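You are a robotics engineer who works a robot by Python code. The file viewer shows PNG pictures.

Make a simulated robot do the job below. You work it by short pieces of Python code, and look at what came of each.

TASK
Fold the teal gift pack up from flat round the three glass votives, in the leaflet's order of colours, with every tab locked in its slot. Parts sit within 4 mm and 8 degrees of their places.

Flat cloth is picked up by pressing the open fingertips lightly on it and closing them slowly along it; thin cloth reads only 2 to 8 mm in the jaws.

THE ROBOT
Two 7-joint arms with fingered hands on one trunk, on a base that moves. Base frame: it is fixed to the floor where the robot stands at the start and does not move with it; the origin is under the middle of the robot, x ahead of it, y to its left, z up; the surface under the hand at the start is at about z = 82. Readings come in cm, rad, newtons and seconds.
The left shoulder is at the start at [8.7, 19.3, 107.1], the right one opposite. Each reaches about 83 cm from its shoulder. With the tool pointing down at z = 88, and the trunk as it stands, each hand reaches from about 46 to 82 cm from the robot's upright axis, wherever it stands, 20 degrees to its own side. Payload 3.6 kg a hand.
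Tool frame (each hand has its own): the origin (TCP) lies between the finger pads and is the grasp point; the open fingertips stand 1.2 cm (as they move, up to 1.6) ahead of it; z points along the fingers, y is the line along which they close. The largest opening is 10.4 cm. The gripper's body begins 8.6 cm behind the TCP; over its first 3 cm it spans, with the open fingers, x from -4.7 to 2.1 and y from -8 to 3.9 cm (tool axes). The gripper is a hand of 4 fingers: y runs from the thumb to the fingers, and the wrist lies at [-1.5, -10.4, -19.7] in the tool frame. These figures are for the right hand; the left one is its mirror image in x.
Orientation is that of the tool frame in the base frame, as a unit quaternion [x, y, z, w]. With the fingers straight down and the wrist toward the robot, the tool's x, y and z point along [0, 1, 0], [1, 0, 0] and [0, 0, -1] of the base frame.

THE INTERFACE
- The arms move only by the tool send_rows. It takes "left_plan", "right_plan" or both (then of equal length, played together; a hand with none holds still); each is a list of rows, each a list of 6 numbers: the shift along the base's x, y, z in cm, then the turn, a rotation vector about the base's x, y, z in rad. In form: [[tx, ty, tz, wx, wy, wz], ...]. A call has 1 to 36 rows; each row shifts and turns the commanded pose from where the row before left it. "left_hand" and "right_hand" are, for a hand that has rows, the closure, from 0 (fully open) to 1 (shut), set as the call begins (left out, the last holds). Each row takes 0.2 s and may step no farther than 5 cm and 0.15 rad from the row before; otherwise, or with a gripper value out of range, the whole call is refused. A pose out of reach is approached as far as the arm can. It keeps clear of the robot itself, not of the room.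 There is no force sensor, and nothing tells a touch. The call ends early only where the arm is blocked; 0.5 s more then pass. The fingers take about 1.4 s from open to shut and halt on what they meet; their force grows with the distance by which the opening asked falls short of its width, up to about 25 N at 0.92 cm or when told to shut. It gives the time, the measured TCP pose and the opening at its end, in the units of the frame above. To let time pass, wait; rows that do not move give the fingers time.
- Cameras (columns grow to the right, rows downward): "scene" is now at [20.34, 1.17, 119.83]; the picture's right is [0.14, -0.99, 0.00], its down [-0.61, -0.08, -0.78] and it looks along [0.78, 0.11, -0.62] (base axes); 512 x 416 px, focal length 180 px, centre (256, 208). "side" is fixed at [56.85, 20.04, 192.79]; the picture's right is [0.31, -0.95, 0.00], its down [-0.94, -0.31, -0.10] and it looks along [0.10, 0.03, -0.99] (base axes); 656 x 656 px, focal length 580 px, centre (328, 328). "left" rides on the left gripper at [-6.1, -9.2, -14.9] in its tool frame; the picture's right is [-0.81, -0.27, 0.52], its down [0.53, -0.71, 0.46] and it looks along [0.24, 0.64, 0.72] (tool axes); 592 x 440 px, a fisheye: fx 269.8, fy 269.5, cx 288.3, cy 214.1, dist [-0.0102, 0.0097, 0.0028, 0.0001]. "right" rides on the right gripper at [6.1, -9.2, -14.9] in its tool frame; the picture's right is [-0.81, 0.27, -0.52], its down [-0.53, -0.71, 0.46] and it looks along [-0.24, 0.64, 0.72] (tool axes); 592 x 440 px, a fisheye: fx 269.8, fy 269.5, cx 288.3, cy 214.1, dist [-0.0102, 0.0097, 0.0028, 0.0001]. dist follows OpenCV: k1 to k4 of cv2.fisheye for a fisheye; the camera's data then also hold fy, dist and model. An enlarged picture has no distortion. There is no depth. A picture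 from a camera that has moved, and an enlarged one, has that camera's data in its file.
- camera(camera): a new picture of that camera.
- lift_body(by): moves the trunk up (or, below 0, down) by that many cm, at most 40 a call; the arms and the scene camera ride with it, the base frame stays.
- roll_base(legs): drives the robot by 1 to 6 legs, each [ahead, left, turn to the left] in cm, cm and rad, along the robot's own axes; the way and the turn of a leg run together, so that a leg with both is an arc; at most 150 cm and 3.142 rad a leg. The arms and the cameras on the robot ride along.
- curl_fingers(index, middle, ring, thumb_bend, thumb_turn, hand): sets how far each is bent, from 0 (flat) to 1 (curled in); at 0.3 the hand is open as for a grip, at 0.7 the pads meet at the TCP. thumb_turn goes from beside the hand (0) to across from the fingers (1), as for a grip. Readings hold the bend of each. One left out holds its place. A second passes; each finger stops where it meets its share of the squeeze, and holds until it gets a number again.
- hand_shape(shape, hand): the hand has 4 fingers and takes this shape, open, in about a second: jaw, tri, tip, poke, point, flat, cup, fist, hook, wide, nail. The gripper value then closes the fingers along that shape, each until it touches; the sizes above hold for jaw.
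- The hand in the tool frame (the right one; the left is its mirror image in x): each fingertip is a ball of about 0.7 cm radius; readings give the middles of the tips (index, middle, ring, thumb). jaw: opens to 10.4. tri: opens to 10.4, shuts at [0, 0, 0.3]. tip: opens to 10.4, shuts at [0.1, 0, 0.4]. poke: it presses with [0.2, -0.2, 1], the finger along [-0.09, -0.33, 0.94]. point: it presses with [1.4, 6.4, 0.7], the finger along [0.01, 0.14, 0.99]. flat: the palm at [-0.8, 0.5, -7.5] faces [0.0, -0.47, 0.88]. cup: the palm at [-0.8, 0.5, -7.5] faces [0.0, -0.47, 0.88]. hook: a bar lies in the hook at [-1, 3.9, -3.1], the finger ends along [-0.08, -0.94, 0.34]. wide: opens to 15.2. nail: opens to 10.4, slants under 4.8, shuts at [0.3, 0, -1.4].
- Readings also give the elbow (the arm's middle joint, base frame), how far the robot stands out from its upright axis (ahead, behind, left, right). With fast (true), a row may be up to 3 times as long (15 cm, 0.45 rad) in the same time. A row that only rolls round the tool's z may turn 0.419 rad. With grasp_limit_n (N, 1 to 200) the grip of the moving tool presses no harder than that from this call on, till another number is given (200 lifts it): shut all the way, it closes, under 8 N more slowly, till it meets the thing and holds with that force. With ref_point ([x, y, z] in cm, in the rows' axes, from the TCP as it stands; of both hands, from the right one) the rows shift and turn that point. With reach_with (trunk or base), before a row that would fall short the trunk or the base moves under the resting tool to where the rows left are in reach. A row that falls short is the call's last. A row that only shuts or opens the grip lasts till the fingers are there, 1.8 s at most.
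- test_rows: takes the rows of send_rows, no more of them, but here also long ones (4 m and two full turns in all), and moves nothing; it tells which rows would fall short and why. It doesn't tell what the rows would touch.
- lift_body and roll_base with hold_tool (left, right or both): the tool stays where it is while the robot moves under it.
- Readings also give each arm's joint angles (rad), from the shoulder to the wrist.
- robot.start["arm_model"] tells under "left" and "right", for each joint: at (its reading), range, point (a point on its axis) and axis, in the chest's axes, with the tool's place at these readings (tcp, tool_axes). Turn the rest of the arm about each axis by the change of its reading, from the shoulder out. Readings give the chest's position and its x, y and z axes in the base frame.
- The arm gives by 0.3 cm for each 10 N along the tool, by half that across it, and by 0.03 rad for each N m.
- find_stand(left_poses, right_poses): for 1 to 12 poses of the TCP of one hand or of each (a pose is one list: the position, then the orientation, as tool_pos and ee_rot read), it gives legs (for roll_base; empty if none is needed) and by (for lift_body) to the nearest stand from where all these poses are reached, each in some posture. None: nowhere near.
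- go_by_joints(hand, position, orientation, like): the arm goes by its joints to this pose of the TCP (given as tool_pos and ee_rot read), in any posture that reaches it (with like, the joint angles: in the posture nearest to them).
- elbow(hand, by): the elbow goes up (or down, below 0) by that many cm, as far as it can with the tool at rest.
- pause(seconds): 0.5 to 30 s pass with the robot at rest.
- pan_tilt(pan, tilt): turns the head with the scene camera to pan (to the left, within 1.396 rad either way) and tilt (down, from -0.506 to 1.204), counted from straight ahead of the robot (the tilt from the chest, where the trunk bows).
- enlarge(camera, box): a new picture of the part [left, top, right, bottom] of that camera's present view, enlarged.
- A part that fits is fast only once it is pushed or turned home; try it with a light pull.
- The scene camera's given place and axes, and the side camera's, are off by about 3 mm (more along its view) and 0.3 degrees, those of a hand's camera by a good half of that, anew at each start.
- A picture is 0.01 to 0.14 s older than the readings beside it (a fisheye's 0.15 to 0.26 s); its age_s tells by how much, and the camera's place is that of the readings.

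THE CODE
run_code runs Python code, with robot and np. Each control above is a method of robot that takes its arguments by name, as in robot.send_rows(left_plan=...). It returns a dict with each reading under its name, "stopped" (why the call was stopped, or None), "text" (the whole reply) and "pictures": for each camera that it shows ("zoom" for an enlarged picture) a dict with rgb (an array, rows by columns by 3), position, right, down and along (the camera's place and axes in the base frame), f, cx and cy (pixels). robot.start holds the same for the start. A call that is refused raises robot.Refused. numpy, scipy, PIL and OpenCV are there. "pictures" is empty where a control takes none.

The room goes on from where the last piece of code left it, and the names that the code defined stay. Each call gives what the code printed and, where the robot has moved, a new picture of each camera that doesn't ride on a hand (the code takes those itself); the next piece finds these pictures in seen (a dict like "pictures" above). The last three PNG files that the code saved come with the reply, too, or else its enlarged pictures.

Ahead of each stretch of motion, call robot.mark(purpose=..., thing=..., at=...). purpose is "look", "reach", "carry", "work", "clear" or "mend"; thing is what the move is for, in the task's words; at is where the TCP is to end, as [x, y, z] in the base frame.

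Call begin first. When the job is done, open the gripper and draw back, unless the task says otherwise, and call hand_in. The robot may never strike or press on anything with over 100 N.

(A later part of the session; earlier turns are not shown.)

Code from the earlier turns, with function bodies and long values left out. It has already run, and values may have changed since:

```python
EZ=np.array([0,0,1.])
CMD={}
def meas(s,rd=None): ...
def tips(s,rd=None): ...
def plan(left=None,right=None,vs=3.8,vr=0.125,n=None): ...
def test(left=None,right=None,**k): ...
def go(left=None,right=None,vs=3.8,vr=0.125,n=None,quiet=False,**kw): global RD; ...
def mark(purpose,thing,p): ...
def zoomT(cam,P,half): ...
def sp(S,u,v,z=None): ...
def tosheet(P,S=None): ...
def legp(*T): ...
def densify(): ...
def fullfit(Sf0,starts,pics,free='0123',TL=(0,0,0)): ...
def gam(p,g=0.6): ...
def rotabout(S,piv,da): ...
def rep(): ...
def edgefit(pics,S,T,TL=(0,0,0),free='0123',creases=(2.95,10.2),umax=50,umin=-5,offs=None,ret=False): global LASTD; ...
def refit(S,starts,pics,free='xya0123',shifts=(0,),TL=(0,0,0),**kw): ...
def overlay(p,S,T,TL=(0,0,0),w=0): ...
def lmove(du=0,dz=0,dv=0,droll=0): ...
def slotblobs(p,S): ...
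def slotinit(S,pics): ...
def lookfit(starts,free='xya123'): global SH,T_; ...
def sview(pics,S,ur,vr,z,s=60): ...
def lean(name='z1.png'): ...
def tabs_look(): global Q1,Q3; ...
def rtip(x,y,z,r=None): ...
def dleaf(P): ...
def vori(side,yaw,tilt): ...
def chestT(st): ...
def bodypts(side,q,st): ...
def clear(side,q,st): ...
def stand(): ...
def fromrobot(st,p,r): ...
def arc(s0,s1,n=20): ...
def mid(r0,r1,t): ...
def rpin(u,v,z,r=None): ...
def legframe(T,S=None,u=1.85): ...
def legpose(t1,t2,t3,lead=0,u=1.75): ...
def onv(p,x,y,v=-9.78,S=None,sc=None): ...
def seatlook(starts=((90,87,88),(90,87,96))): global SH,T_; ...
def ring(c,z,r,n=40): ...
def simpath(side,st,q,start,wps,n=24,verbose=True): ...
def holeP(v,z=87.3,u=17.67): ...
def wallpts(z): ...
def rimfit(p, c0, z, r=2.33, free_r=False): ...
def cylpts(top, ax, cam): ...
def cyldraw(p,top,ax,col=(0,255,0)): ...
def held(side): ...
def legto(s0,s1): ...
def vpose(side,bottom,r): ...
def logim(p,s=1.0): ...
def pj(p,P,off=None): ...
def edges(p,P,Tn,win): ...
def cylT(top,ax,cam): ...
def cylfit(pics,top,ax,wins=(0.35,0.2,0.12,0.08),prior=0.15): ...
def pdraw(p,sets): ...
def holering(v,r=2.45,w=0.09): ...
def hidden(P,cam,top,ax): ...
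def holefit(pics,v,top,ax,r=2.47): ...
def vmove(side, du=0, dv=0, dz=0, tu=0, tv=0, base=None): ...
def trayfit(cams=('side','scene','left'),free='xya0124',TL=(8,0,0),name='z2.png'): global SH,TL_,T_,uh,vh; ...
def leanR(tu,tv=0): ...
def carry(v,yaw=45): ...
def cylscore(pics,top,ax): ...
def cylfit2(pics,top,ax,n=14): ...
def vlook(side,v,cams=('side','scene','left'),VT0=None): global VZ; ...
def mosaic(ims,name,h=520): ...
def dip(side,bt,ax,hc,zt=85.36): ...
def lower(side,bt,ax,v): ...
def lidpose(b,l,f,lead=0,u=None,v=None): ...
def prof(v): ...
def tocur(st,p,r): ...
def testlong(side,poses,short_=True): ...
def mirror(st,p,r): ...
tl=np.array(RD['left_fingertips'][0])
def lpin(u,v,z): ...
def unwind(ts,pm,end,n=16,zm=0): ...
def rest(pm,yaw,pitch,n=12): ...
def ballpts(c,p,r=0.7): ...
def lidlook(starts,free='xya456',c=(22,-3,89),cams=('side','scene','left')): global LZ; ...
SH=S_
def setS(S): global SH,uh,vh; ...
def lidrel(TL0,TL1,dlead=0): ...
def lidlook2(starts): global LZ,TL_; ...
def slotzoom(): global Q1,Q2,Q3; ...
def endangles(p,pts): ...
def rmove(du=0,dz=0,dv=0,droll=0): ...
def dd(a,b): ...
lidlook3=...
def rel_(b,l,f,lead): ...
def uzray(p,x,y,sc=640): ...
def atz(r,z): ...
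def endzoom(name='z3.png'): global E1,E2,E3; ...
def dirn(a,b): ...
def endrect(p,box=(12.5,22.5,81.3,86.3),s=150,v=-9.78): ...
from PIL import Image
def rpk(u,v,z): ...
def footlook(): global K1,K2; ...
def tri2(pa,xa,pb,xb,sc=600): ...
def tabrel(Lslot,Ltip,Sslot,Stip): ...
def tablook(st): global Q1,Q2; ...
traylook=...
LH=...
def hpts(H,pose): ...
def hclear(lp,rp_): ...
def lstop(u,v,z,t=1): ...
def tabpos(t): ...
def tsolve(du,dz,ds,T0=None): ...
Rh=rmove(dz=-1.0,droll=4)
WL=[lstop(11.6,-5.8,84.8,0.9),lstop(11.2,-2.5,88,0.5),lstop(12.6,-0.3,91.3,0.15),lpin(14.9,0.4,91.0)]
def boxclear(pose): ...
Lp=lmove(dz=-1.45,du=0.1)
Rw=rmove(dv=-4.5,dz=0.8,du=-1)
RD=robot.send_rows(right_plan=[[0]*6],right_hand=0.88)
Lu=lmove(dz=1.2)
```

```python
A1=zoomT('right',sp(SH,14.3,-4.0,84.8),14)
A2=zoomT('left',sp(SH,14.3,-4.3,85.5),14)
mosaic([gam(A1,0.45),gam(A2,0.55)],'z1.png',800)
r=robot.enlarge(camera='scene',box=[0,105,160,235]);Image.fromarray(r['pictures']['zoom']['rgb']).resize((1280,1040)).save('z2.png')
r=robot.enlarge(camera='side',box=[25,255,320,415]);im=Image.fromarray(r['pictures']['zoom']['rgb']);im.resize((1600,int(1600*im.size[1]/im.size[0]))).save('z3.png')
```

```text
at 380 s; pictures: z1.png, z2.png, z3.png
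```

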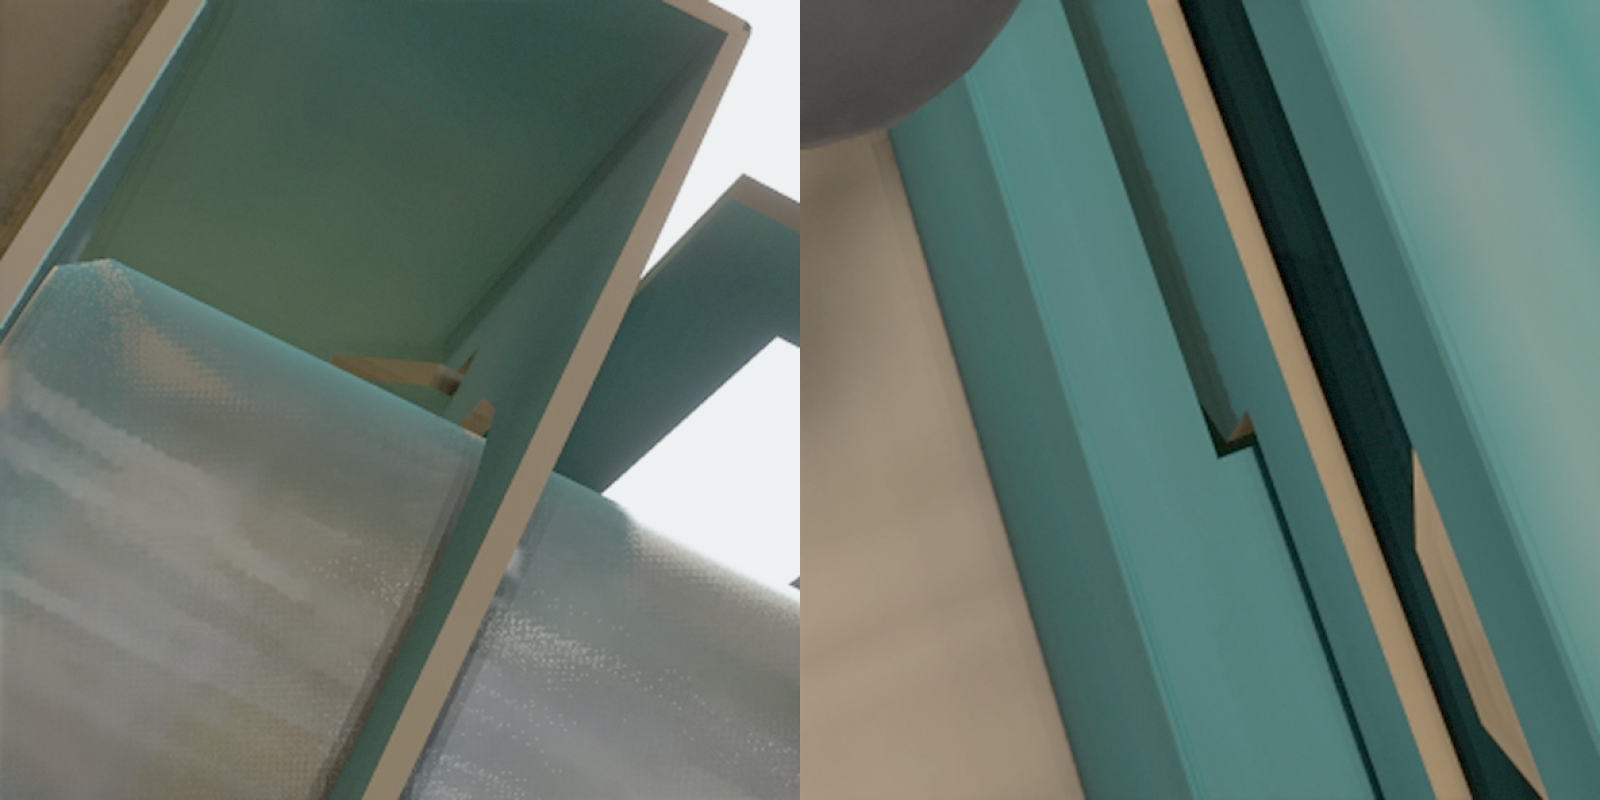

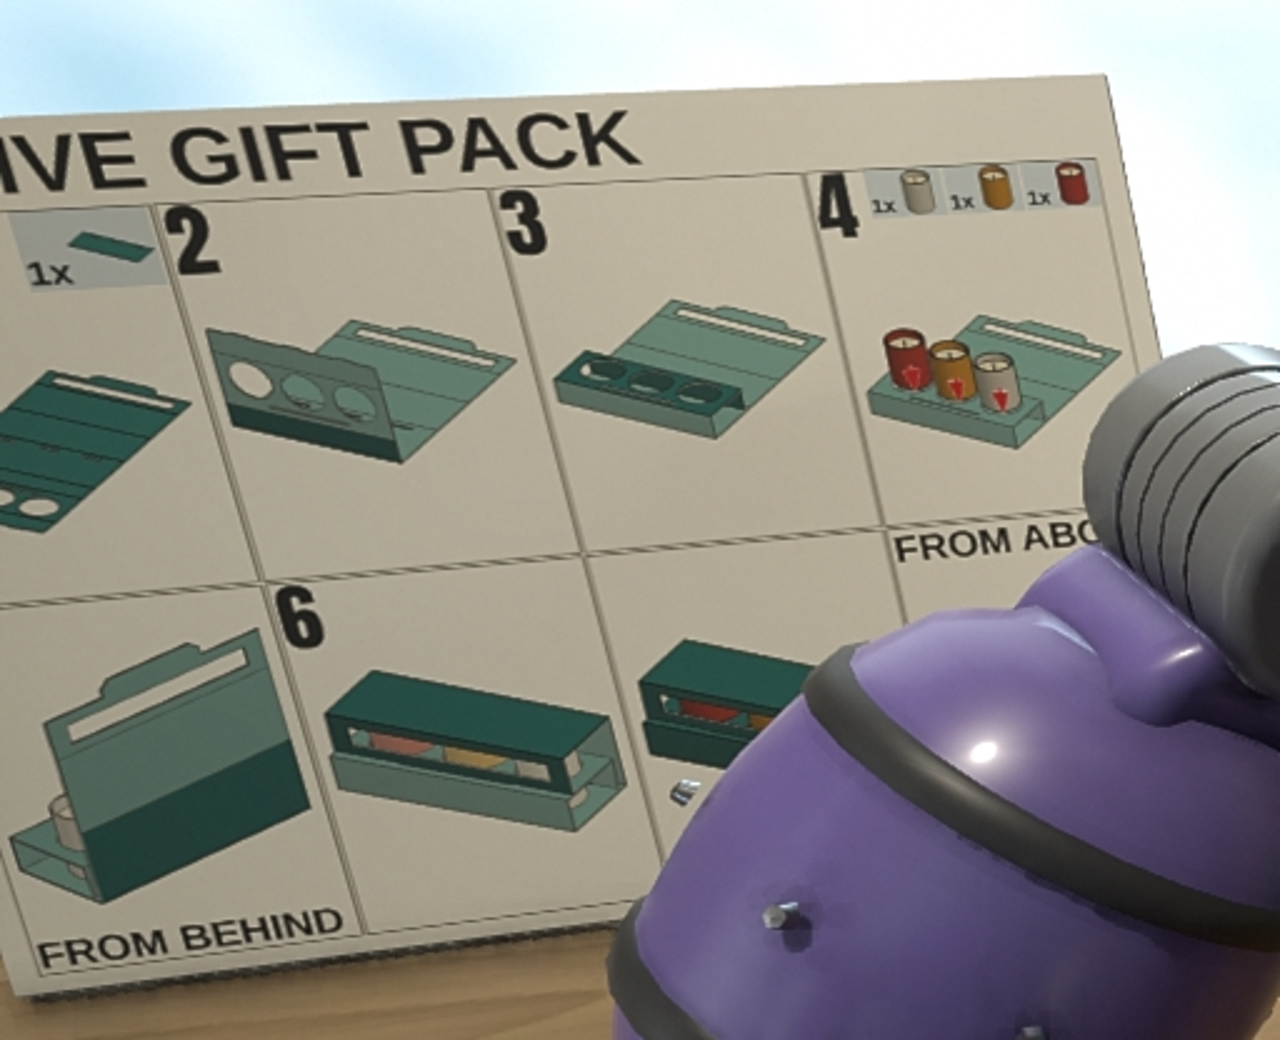

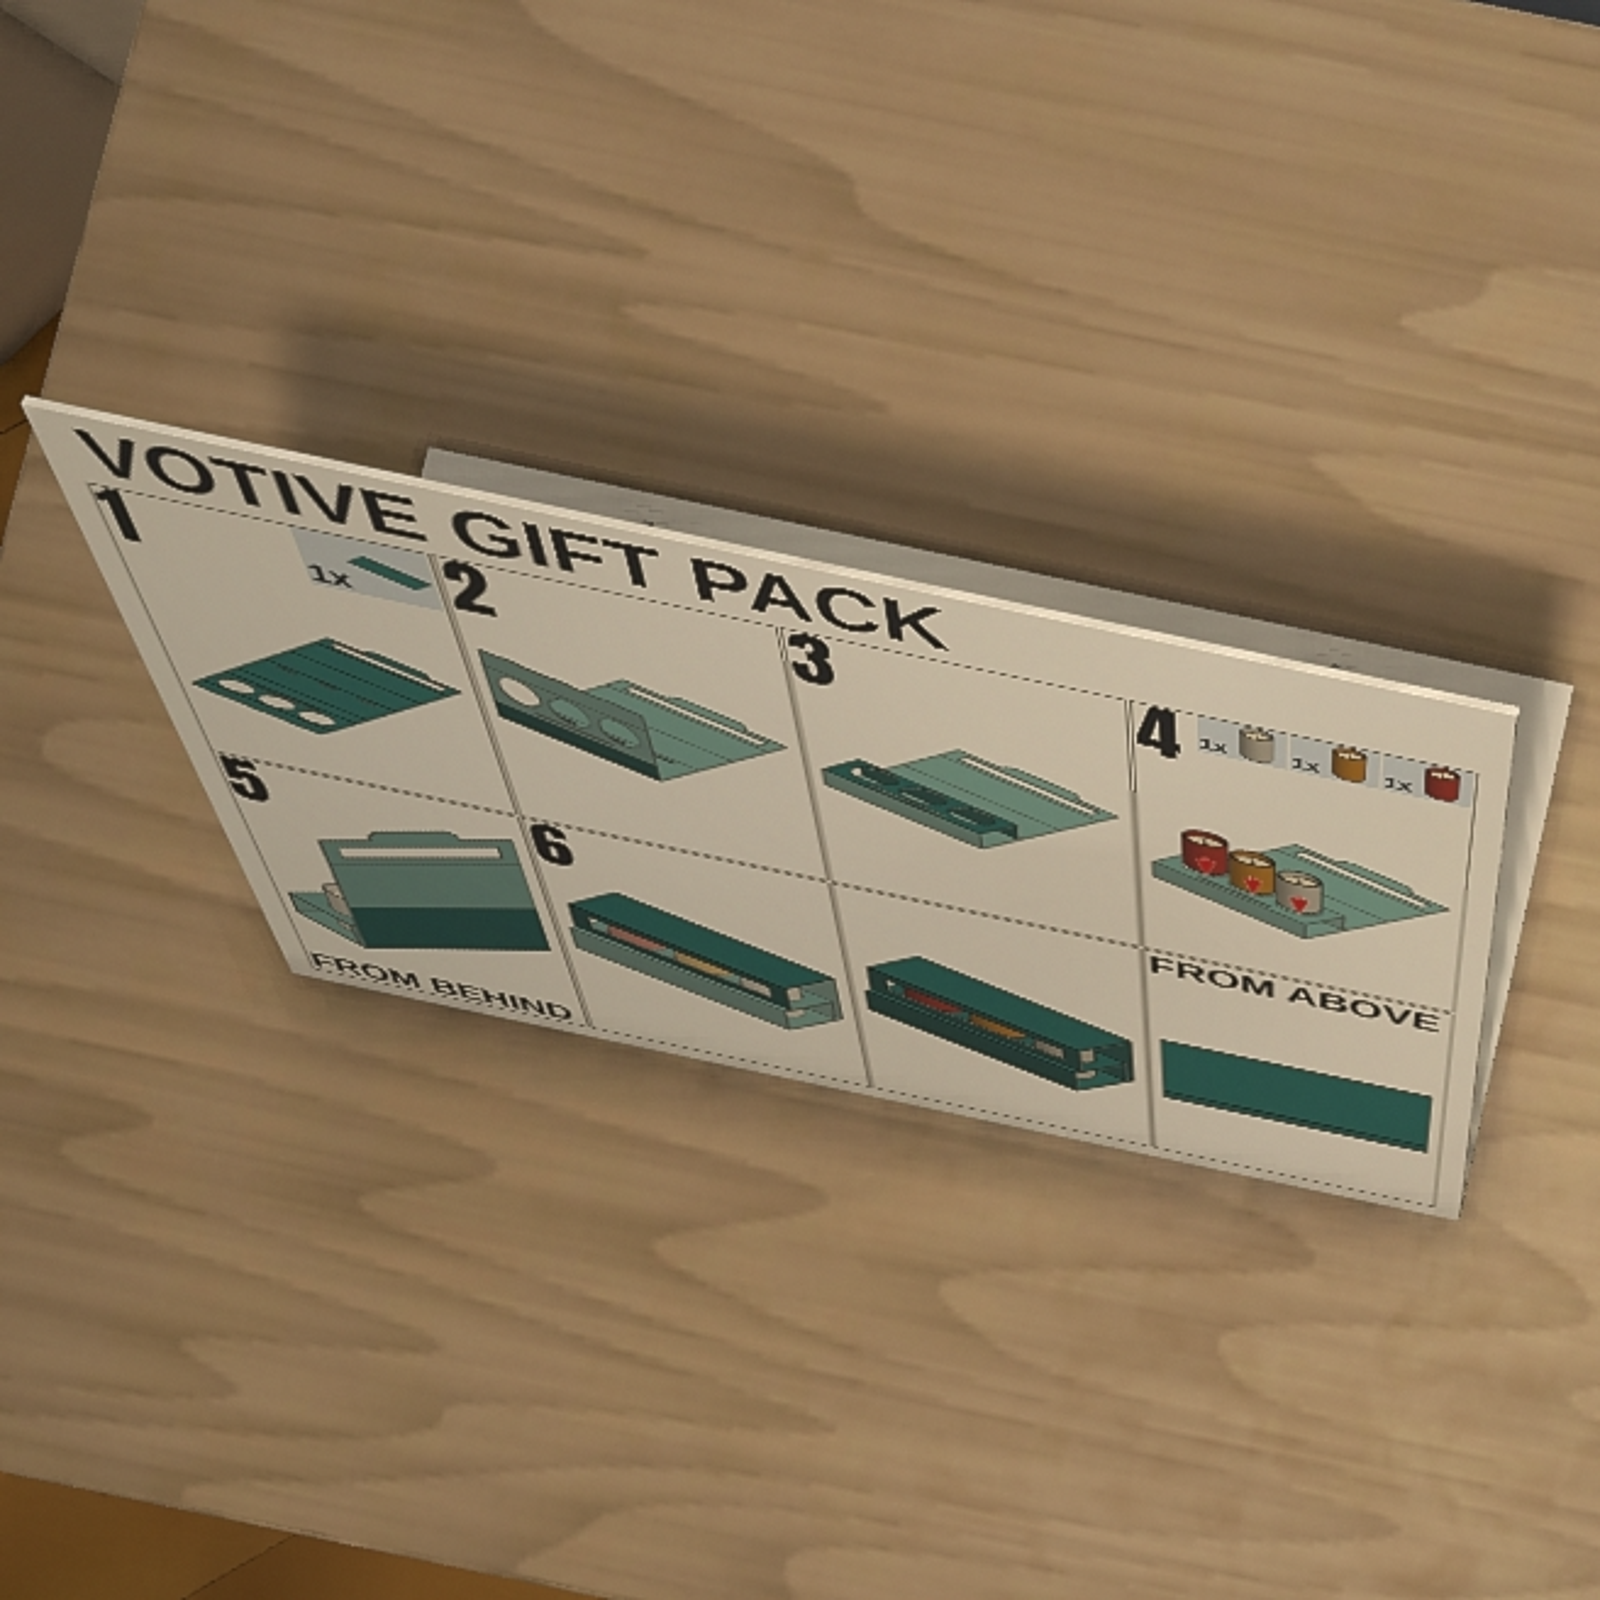

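```python
Lp=lmove(dz=-1.2,du=0.08)
mark('work','gift pack lid (press its tab home)',Lp[0])
go(left=[Lp],n=5)
robot.pause(seconds=0.5)
traylook('z1.png')
print(tosheet(tips('left'))[0])
Lu=lmove(dz=1.2)
mark('clear','gift pack lid',Lu[0])
go(left=[lmove(dz=0.6)+(0.5,),Lu],n=9)
robot.pause(seconds=1.0)
traylook('z2.png')
print(tosheet(tips('left'))[0])
```

```text
t 381.8 rows 5
left pos [ 8.66 -7.49 90.14] dev [0.17 0.07 0.34] rotdev [-0.19 -0.61 -0.29] w 0.0 q [ 1.28  0.59 -0.41  1.89  0.75 -1.28  1.15]
right pos [-5.13 -5.75 88.09] dev [ 0.1   0.06 -0.06] rotdev [0.12 0.28 0.26] w 1.3 q [ 0.9   0.43 -0.76  2.19 -2.45  0.52  1.52]
cam [[ 22.99 -28.23  82.6 ]]
[14.88  0.33 90.03]
t 384.6 rows 9
left pos [ 8.62 -7.49 90.99] dev [ 0.13  0.07 -0.01] rotdev [ 0.11 -0.47 -0.53] w 0.0 q [ 1.31  0.58 -0.4   1.89  0.76 -1.31  1.16]
right pos [-5.12 -5.74 88.09] dev [ 0.11  0.07 -0.06] rotdev [0.12 0.28 0.26] w 1.3 q [ 0.9   0.43 -0.76  2.19 -2.45  0.52  1.52]
cam [[ 22.98 -28.21  82.6 ]]
[14.97  0.34 90.9 ]
at 386 s; pictures: scene, side, z1.png, z2.png
```

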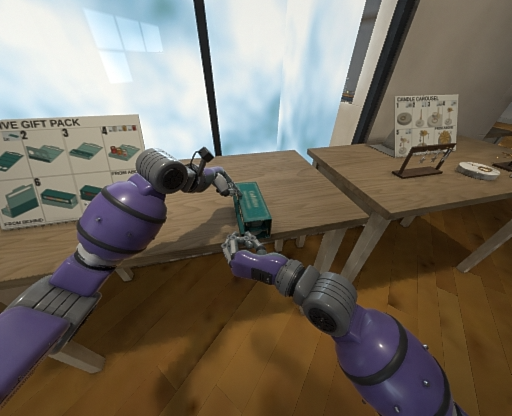

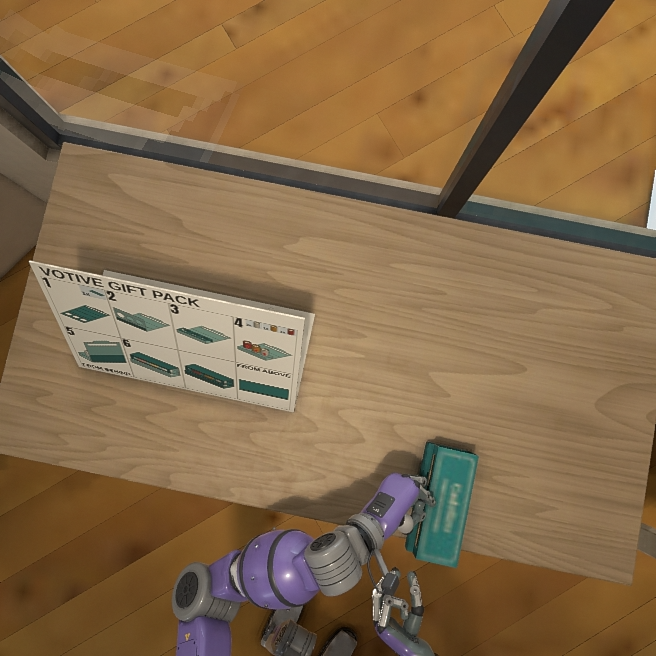

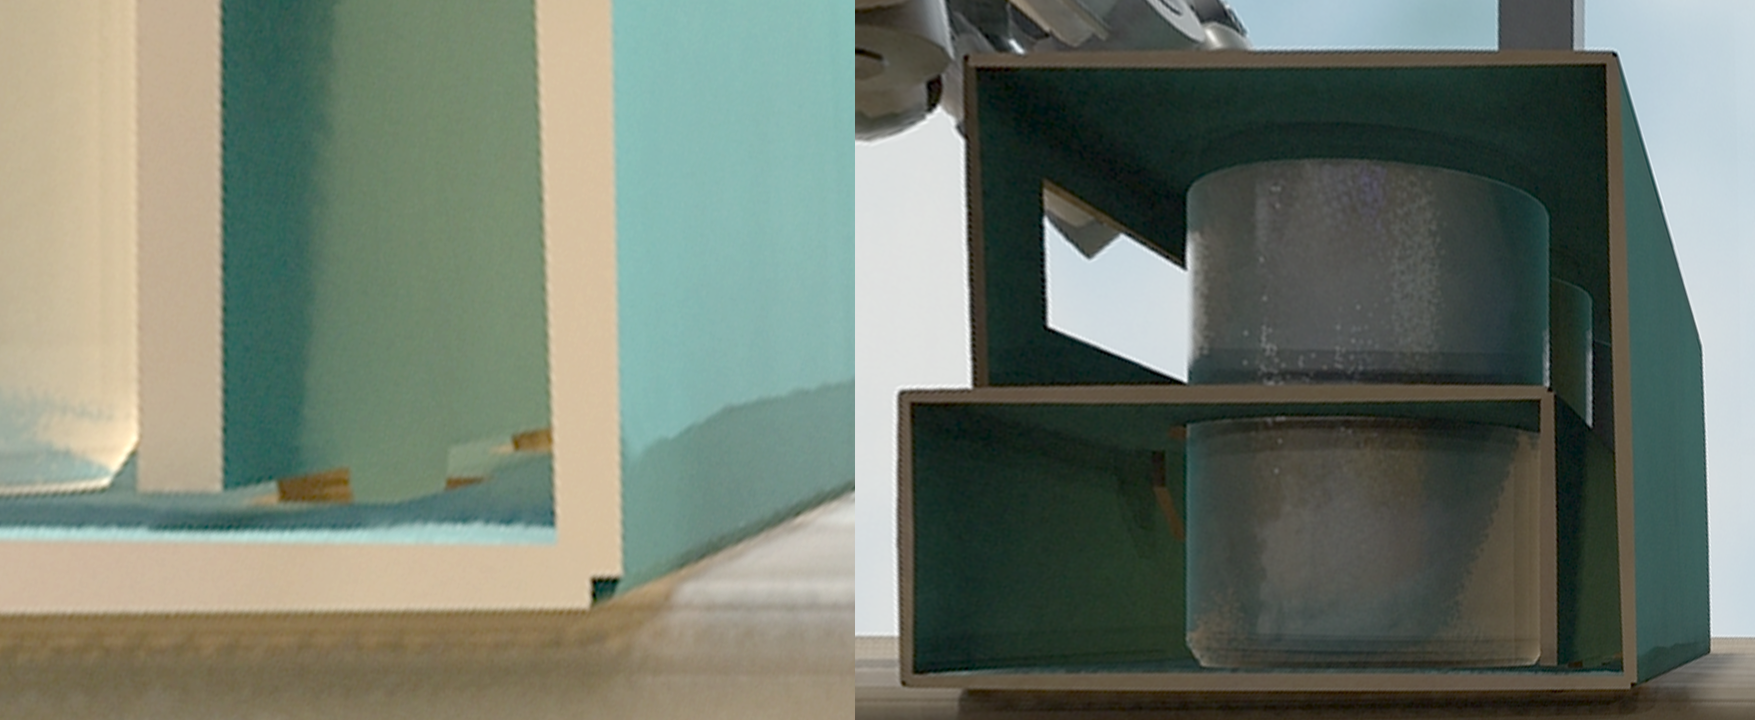

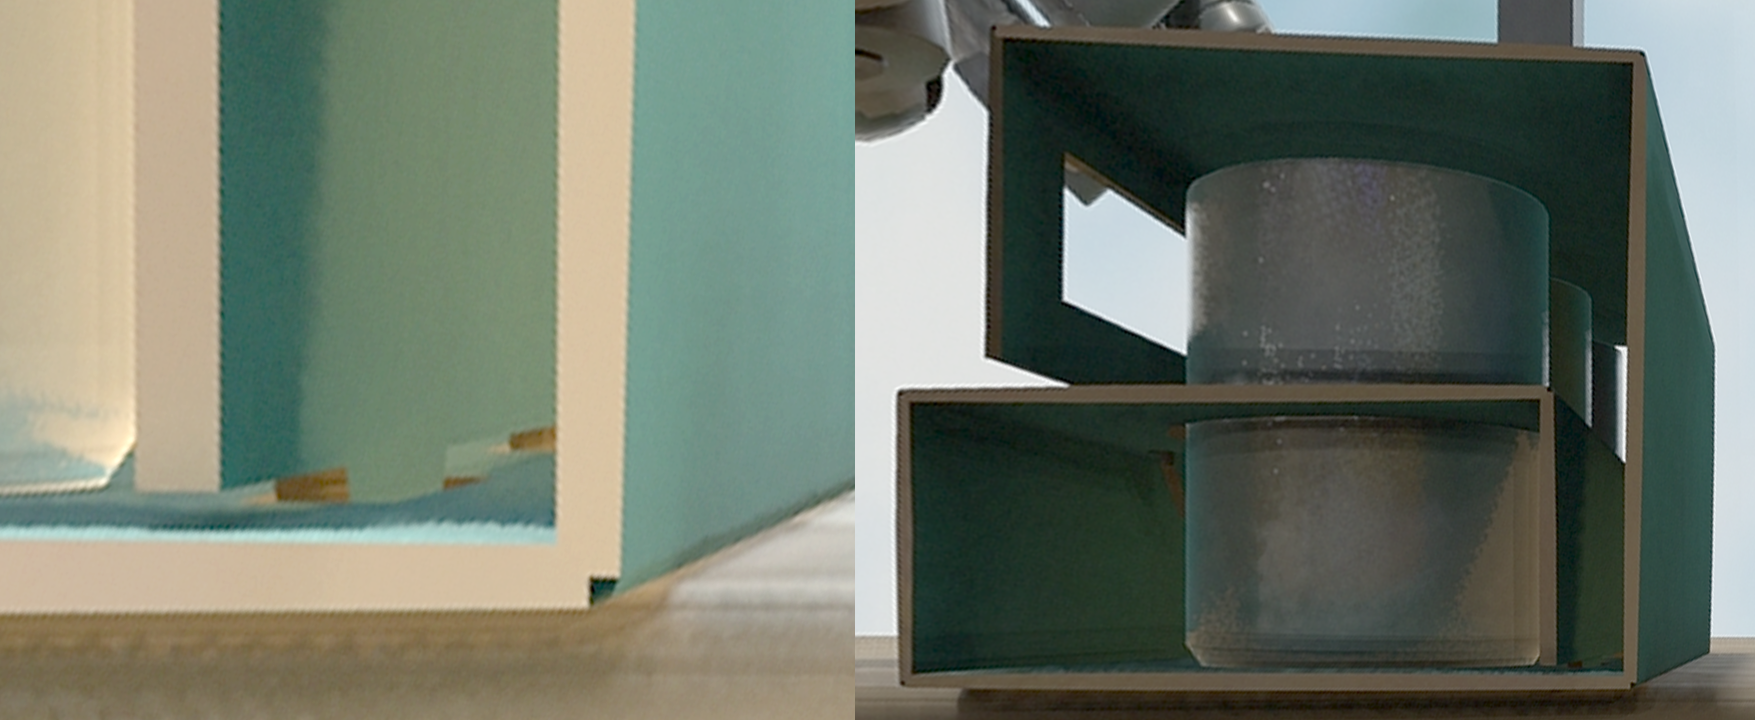

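```python
B1=zoomT('side',sp(SH,14.6,0.3,89.6),12)
B2=zoomT('scene',sp(SH,14.6,0.3,89.8),14)
mosaic([gam(B1,0.7),gam(B2,0.7)],'z1.png',800)
tp=tips('left')[0];print(tosheet(tp),tosheet(CMD['left'][0]+CMD['left'][1]@tl))
print('finger axis',(CMD['left'][1]@np.array([0.09,-0.33,0.94]))@np.array([sp(SH,1,0,0)-sp(SH,0,0,0),sp(SH,0,1,0)-sp(SH,0,0,0),EZ]).T)
for du,dz in [(-1.1,-0.4),(-1.1,-0.95),(-1.0,-1.4)]:
    w=lmove(du=du,dz=dz);print(boxclear(w),hclear(w,CMD['right']))
a=tosheet(hpts(LH,meas('left')));print(np.c_[a,LH[:,3]].round(2)[:12])
```

```text
[[14.97  0.34 90.9 ]] [[15.01  0.44 90.75]]
finger axis [ 0.54 -0.36 -0.76]
(np.float64(0.35), np.float64(7.62)) (np.float64(9.37), (5, 6))
(np.float64(-0.18), np.float64(7.07)) (np.float64(9.06), (5, 6))
(np.float64(-0.62), np.float64(6.62)) (np.float64(8.79), (5, 6))
[[14.93  0.21 90.86  0.85]
 [14.02  0.87 92.23  0.95]
 [12.66  2.05 94.3   1.  ]
 [12.97  0.32 94.55  0.9 ]
 [12.91 -2.48 94.52  1.1 ]
 [10.49 -4.02 96.33  1.6 ]
 [12.39  3.29 92.38  1.  ]
 [10.82  3.41 91.51  1.  ]
 [10.9   0.18 93.77  0.9 ]
 [ 9.18 -0.1  93.19  0.9 ]
 [ 7.86 -4.86 98.73  2.6 ]
 [ 7.51  1.19 97.4   3.4 ]]
at 386 s; pictures: z1.png
```

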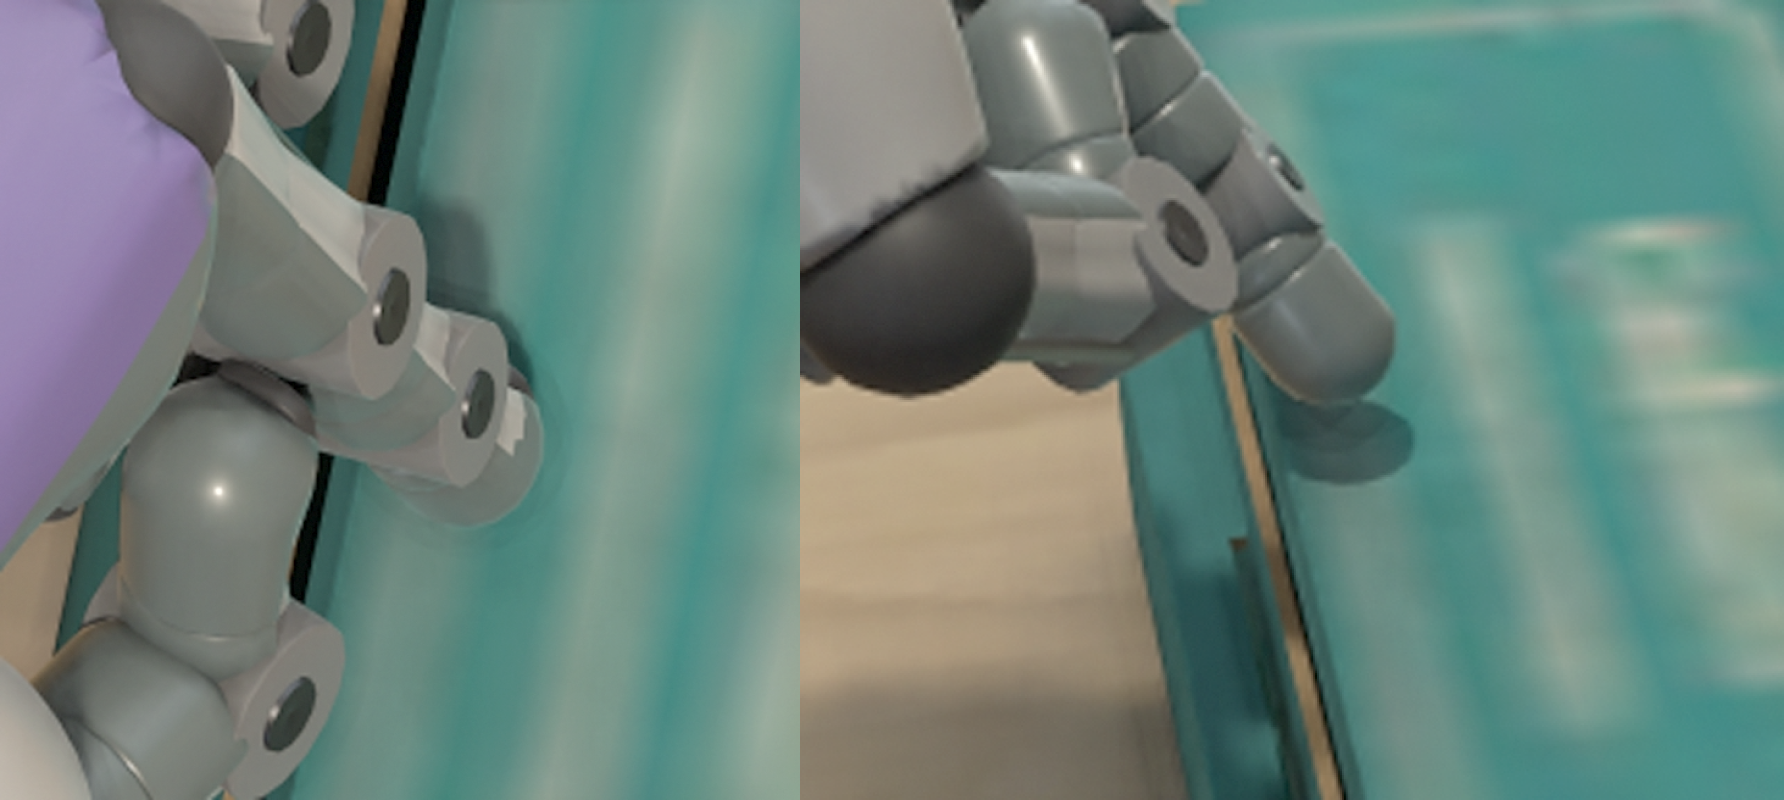

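```python
print(atz(uzray(B1,466,450,sc=800),90.9),atz(uzray(B1,542,440,sc=800),90.9),atz(uzray(B1,466,526,sc=800),90.9))
print(atz(uzray(B1,330,612,sc=800),89.4),atz(uzray(B1,425,160,sc=800),89.4),atz(uzray(B1,455,10,sc=800),89.4))
B3=zoomT('side',sp(SH,14.6,6.5,89.4),8);mosaic([gam(B3,0.9)],'z1.png',800)
```

```text
[14.95  0.22 90.9 ] [15.58  0.45 90.9 ] [15.08 -0.42 90.9 ]
[14.36 -1.66 89.4 ] [14.39  2.39 89.4 ] [14.39  3.73 89.4 ]
at 386 s; pictures: z1.png
```

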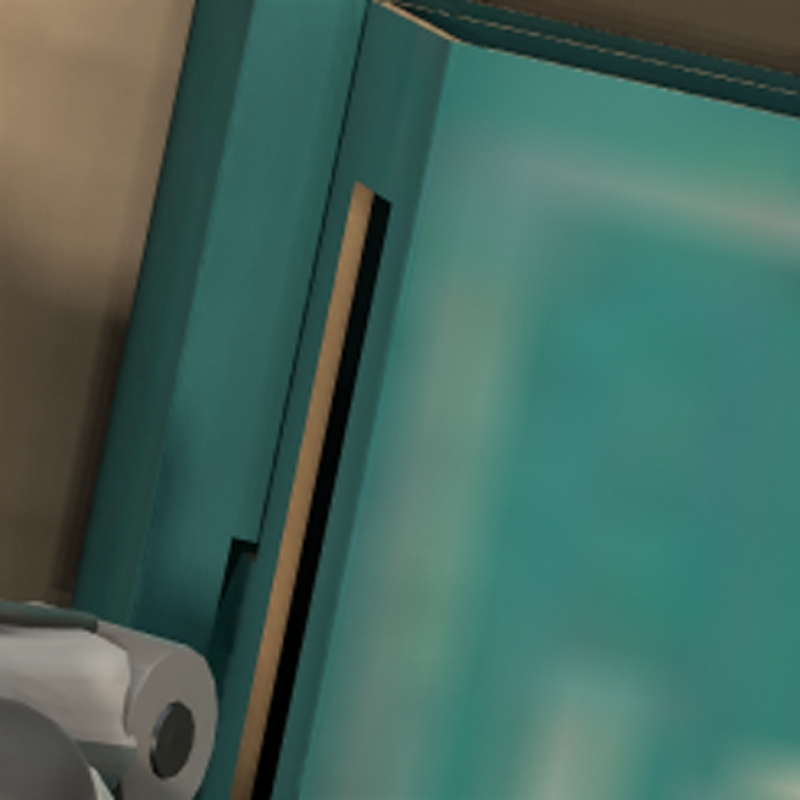

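```python
W=[lmove(du=-1.03,dz=-0.3),lmove(du=-1.03,dz=-0.76),lmove(du=-0.92,dz=-1.2)]
mark('work','gift pack lid (press its front edge home)',W[-1][0])
go(left=W,n=7)
robot.pause(seconds=0.5)
traylook('z1.png')
print(tosheet(tips('left'))[0])
B1=zoomT('side',sp(SH,14.6,0.3,89.6),12)
B2=zoomT('scene',sp(SH,14.6,0.3,89.8),14)
mosaic([gam(B1,0.7),gam(B2,0.7)],'z2.png',700)
```

```text
t 387.4 rows 7
left pos [ 8.6  -6.34 89.97] dev [0.08 0.3  0.17] rotdev [-0.05 -0.55 -0.32] w 0.0 q [ 1.26  0.61 -0.39  1.9   0.77 -1.27  1.14]
right pos [-5.12 -5.71 88.09] dev [ 0.1   0.1  -0.06] rotdev [0.12 0.28 0.26] w 1.3 q [ 0.9   0.43 -0.76  2.19 -2.45  0.52  1.52]
cam [[ 22.96 -28.23  82.61]]
[13.76  0.17 89.89]
at 388 s; pictures: scene, side, z1.png, z2.png
```

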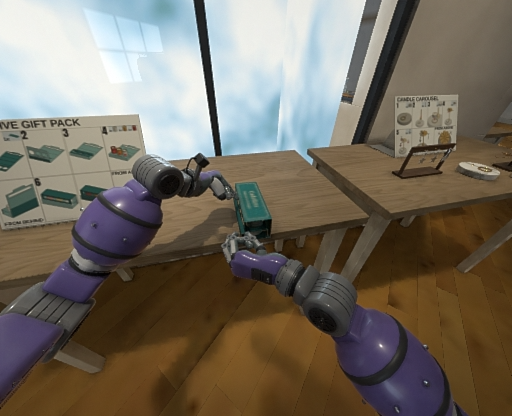

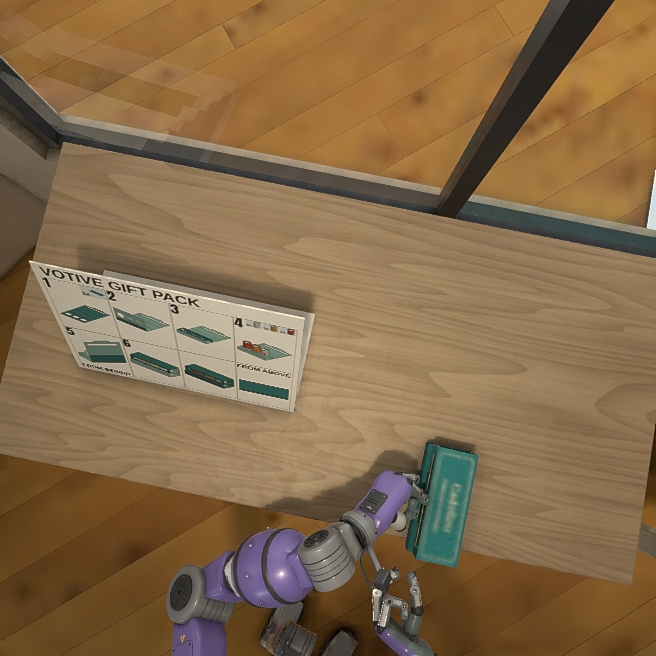

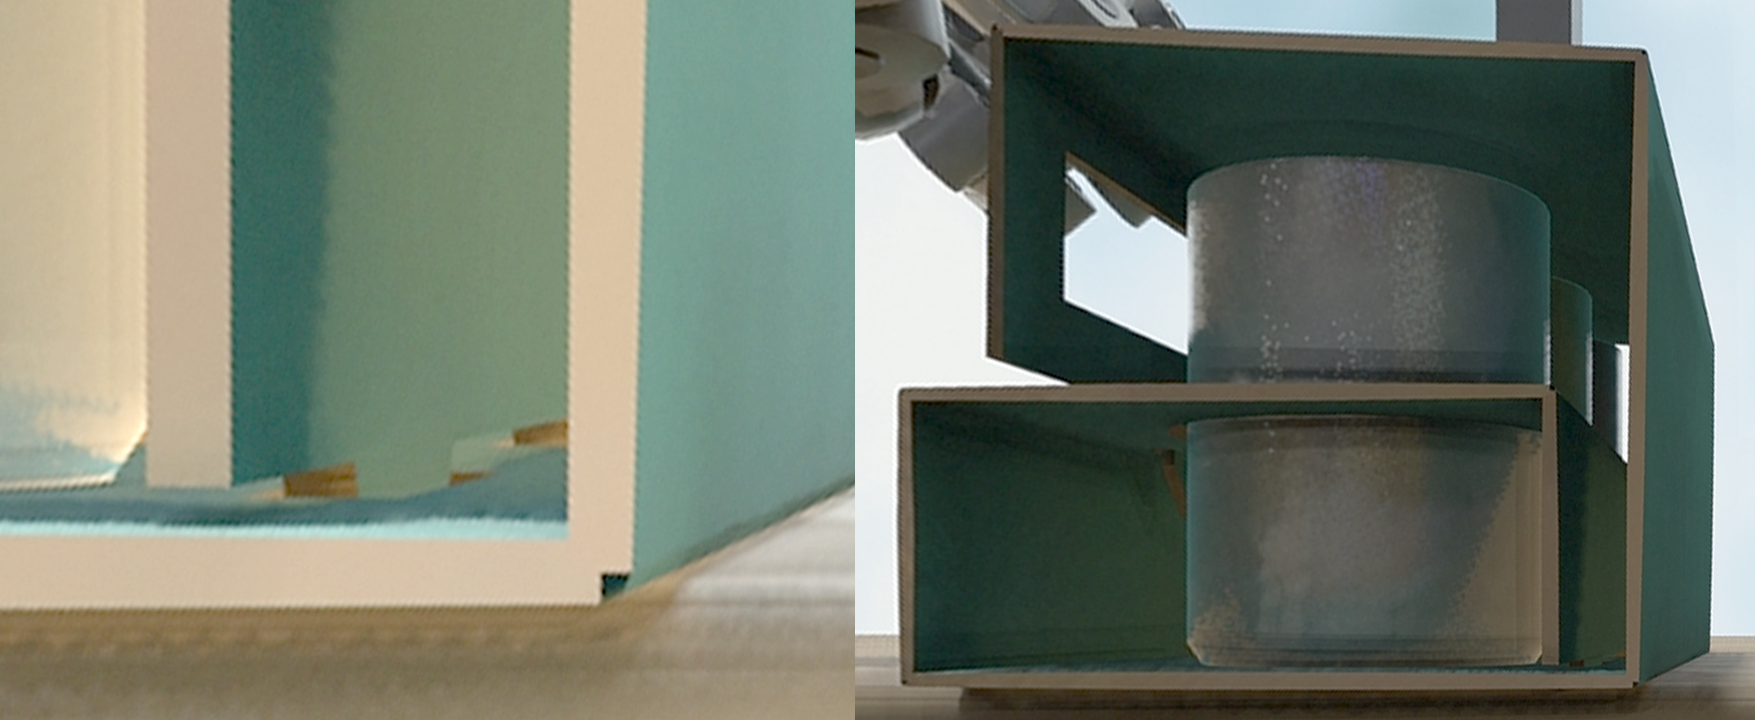

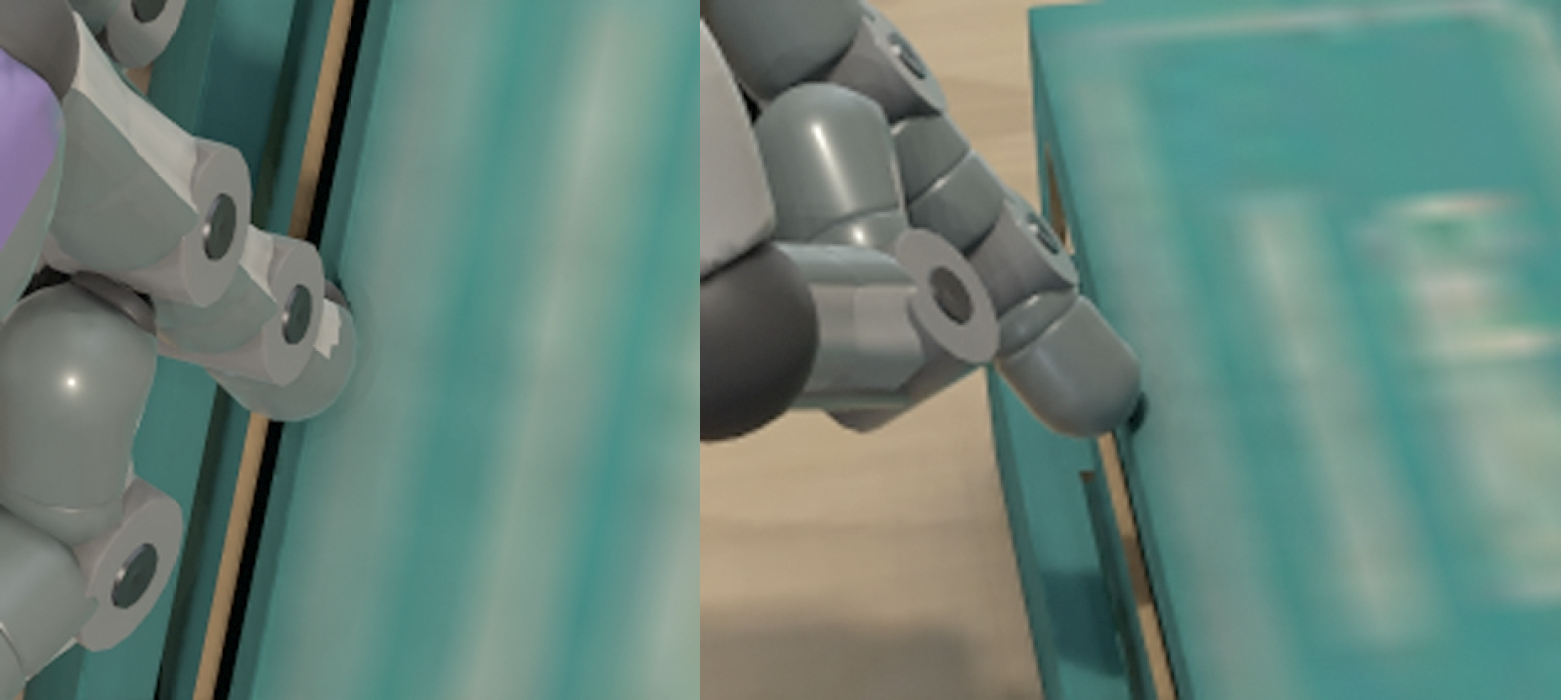

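```python
W=[lmove(du=0.03,dz=0.6),lmove(du=0.18,dz=0.6),lmove(du=0.22,dz=-0.05)]
mark('work','gift pack lid (press its front edge home)',W[-1][0])
go(left=W,n=7)
robot.pause(seconds=0.5)
traylook('z1.png')
print(tosheet(tips('left'))[0])
B1=zoomT('side',sp(SH,14.6,0.3,89.6),12)
B2=zoomT('scene',sp(SH,14.6,0.3,89.8),14)
mosaic([gam(B1,0.7),gam(B2,0.7)],'z2.png',700)
```

```text
t 389.8 rows 7
left pos [ 8.51 -6.51 89.97] dev [-0.    0.35  0.22] rotdev [ 0.03 -0.24 -0.18] w 0.0 q [ 1.27  0.6  -0.39  1.89  0.76 -1.28  1.14]
right pos [-5.14 -5.72 88.1 ] dev [ 0.09  0.09 -0.05] rotdev [0.12 0.28 0.26] w 1.3 q [ 0.9   0.43 -0.76  2.19 -2.45  0.52  1.52]
cam [[ 22.97 -28.21  82.6 ]]
[13.93  0.09 89.89]
at 390 s; pictures: scene, side, z1.png, z2.png
```

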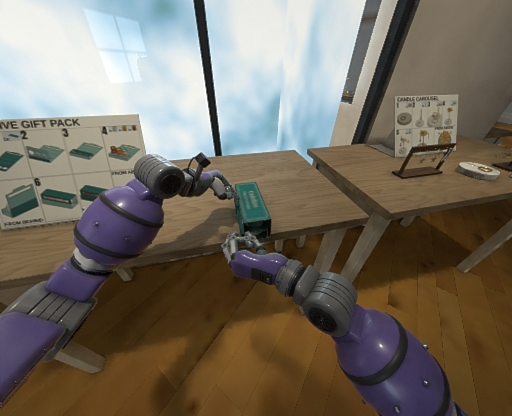

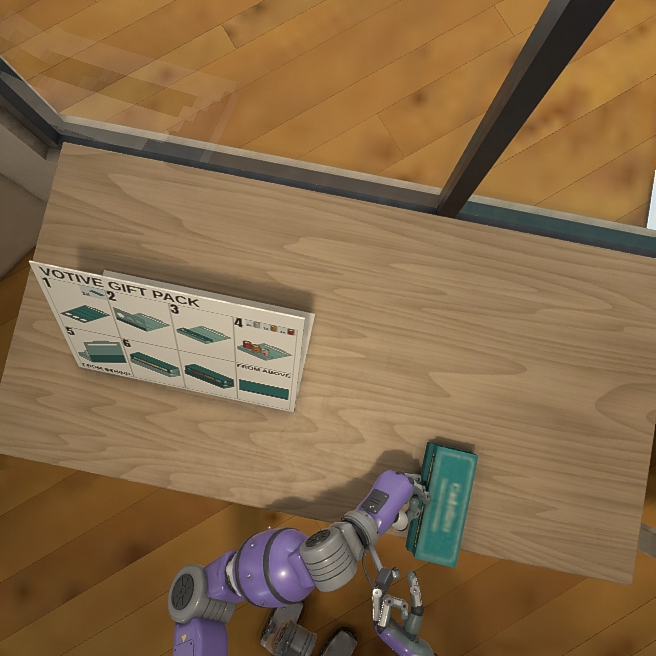

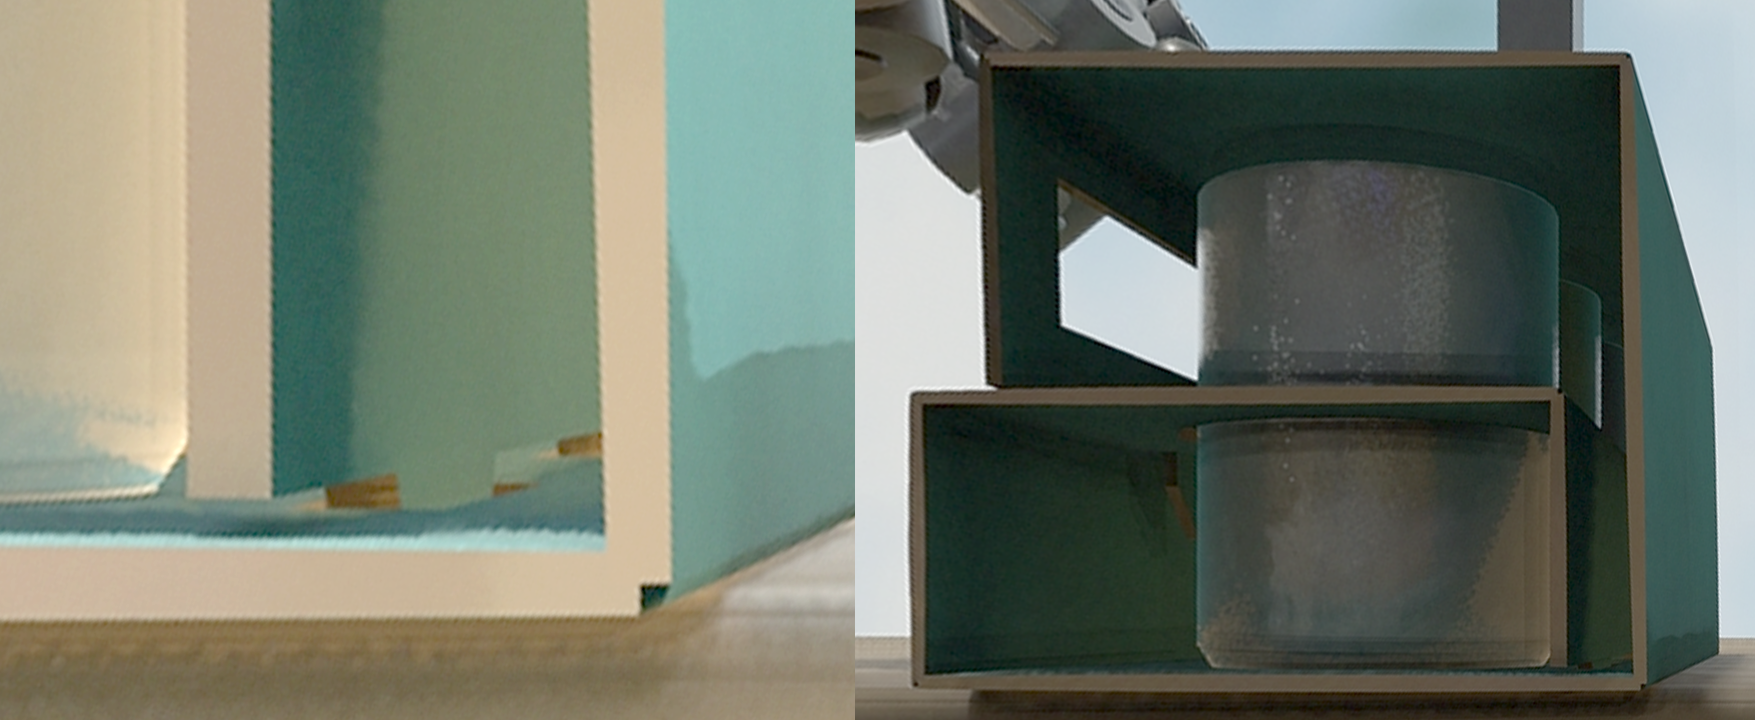

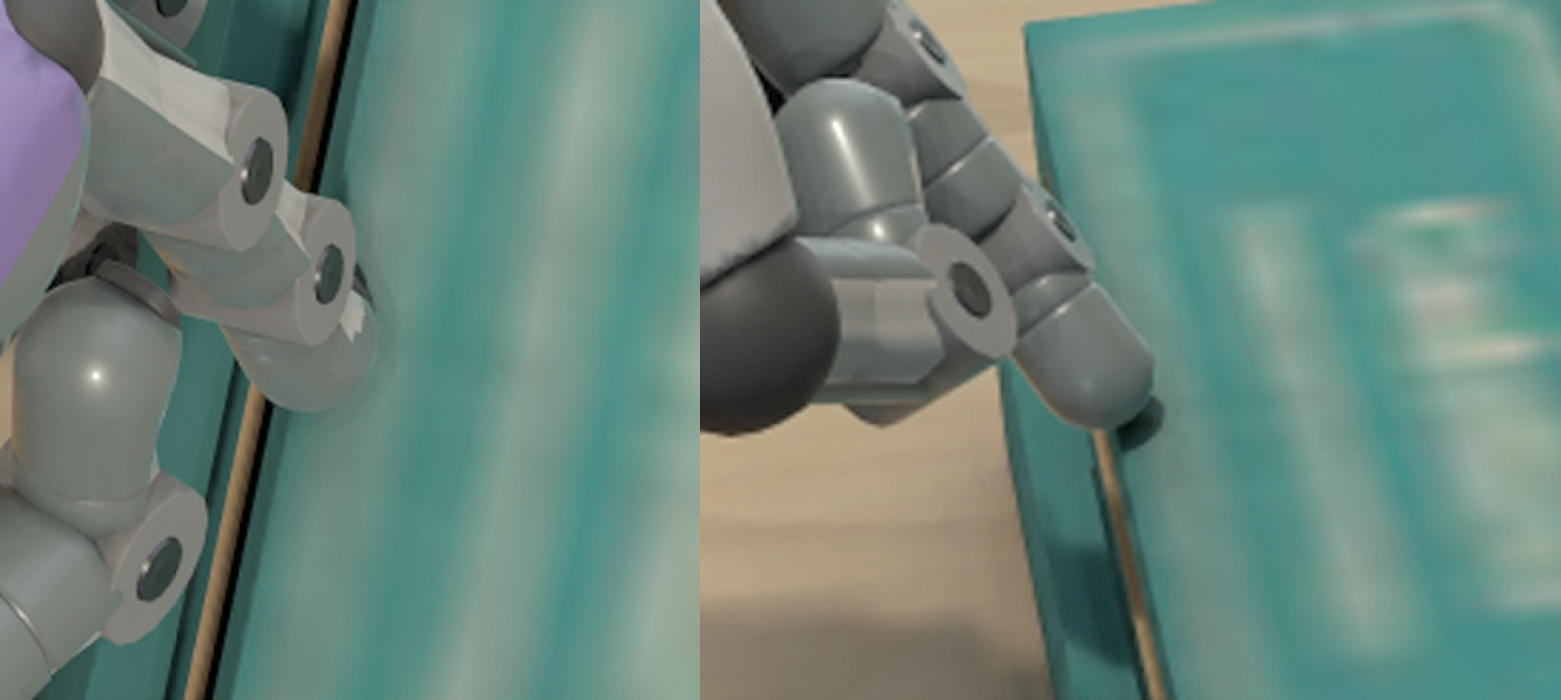

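```python
W=[lmove(du=-0.25,dz=0.7)+(0.3,),lmove(du=-2.0,dz=3.0,dv=-0.3),lmove(du=-10,dz=7.5,dv=-4.5)]
PS,RW=plan(left=W)
print([hclear(p,CMD['right'])[0] for p in PS['left']],[boxclear(p)[0] for p in PS['left']])
if test(left=W):
    mark('clear','gift pack lid',W[-1][0])
    go(left=W,n=9)
    robot.pause(seconds=3)
    lidlook3([(89,89,91)],c=(17,-1,87),cams=('side','scene','left','right'),free='xya456')
    traylook()
```

```text
[np.float64(8.81), np.float64(8.94), np.float64(9.24), np.float64(11.13), np.float64(12.01), np.float64(12.44), np.float64(12.8)] [np.float64(-0.51), np.float64(-0.3), np.float64(0.16), np.float64(3.6), np.float64(6.88), np.float64(10.13), np.float64(11.73)]
test 7 rows: every row is in reach
t 392.5 rows 9
left pos [ 4.15  3.19 97.13] dev [-0.11 -0.06 -0.12] rotdev [ 0.03 -0.24 -0.18] w 0.0 q [ 1.18  0.87 -0.11  2.13  1.07 -1.42  1.17]
right pos [-5.12 -5.75 88.09] dev [ 0.11  0.06 -0.06] rotdev [0.12 0.28 0.26] w 1.3 q [ 0.9   0.43 -0.76  2.18 -2.45  0.51  1.52]
   [  8.85   6.89 -91.73] [89.07 89.46 90.09] 268.6 0.856
hand roll 269.93089873100166 tcp [ 13.05 -13.58  88.09] model [14.32 -9.25 87.43] tab [14.24 -0.   84.13] slot [14.26  0.   85.25]
cam [[ 22.97 -28.2   82.6 ]]
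at 396 s; pictures: scene, side, z1.png, z2.png, z3.png
```

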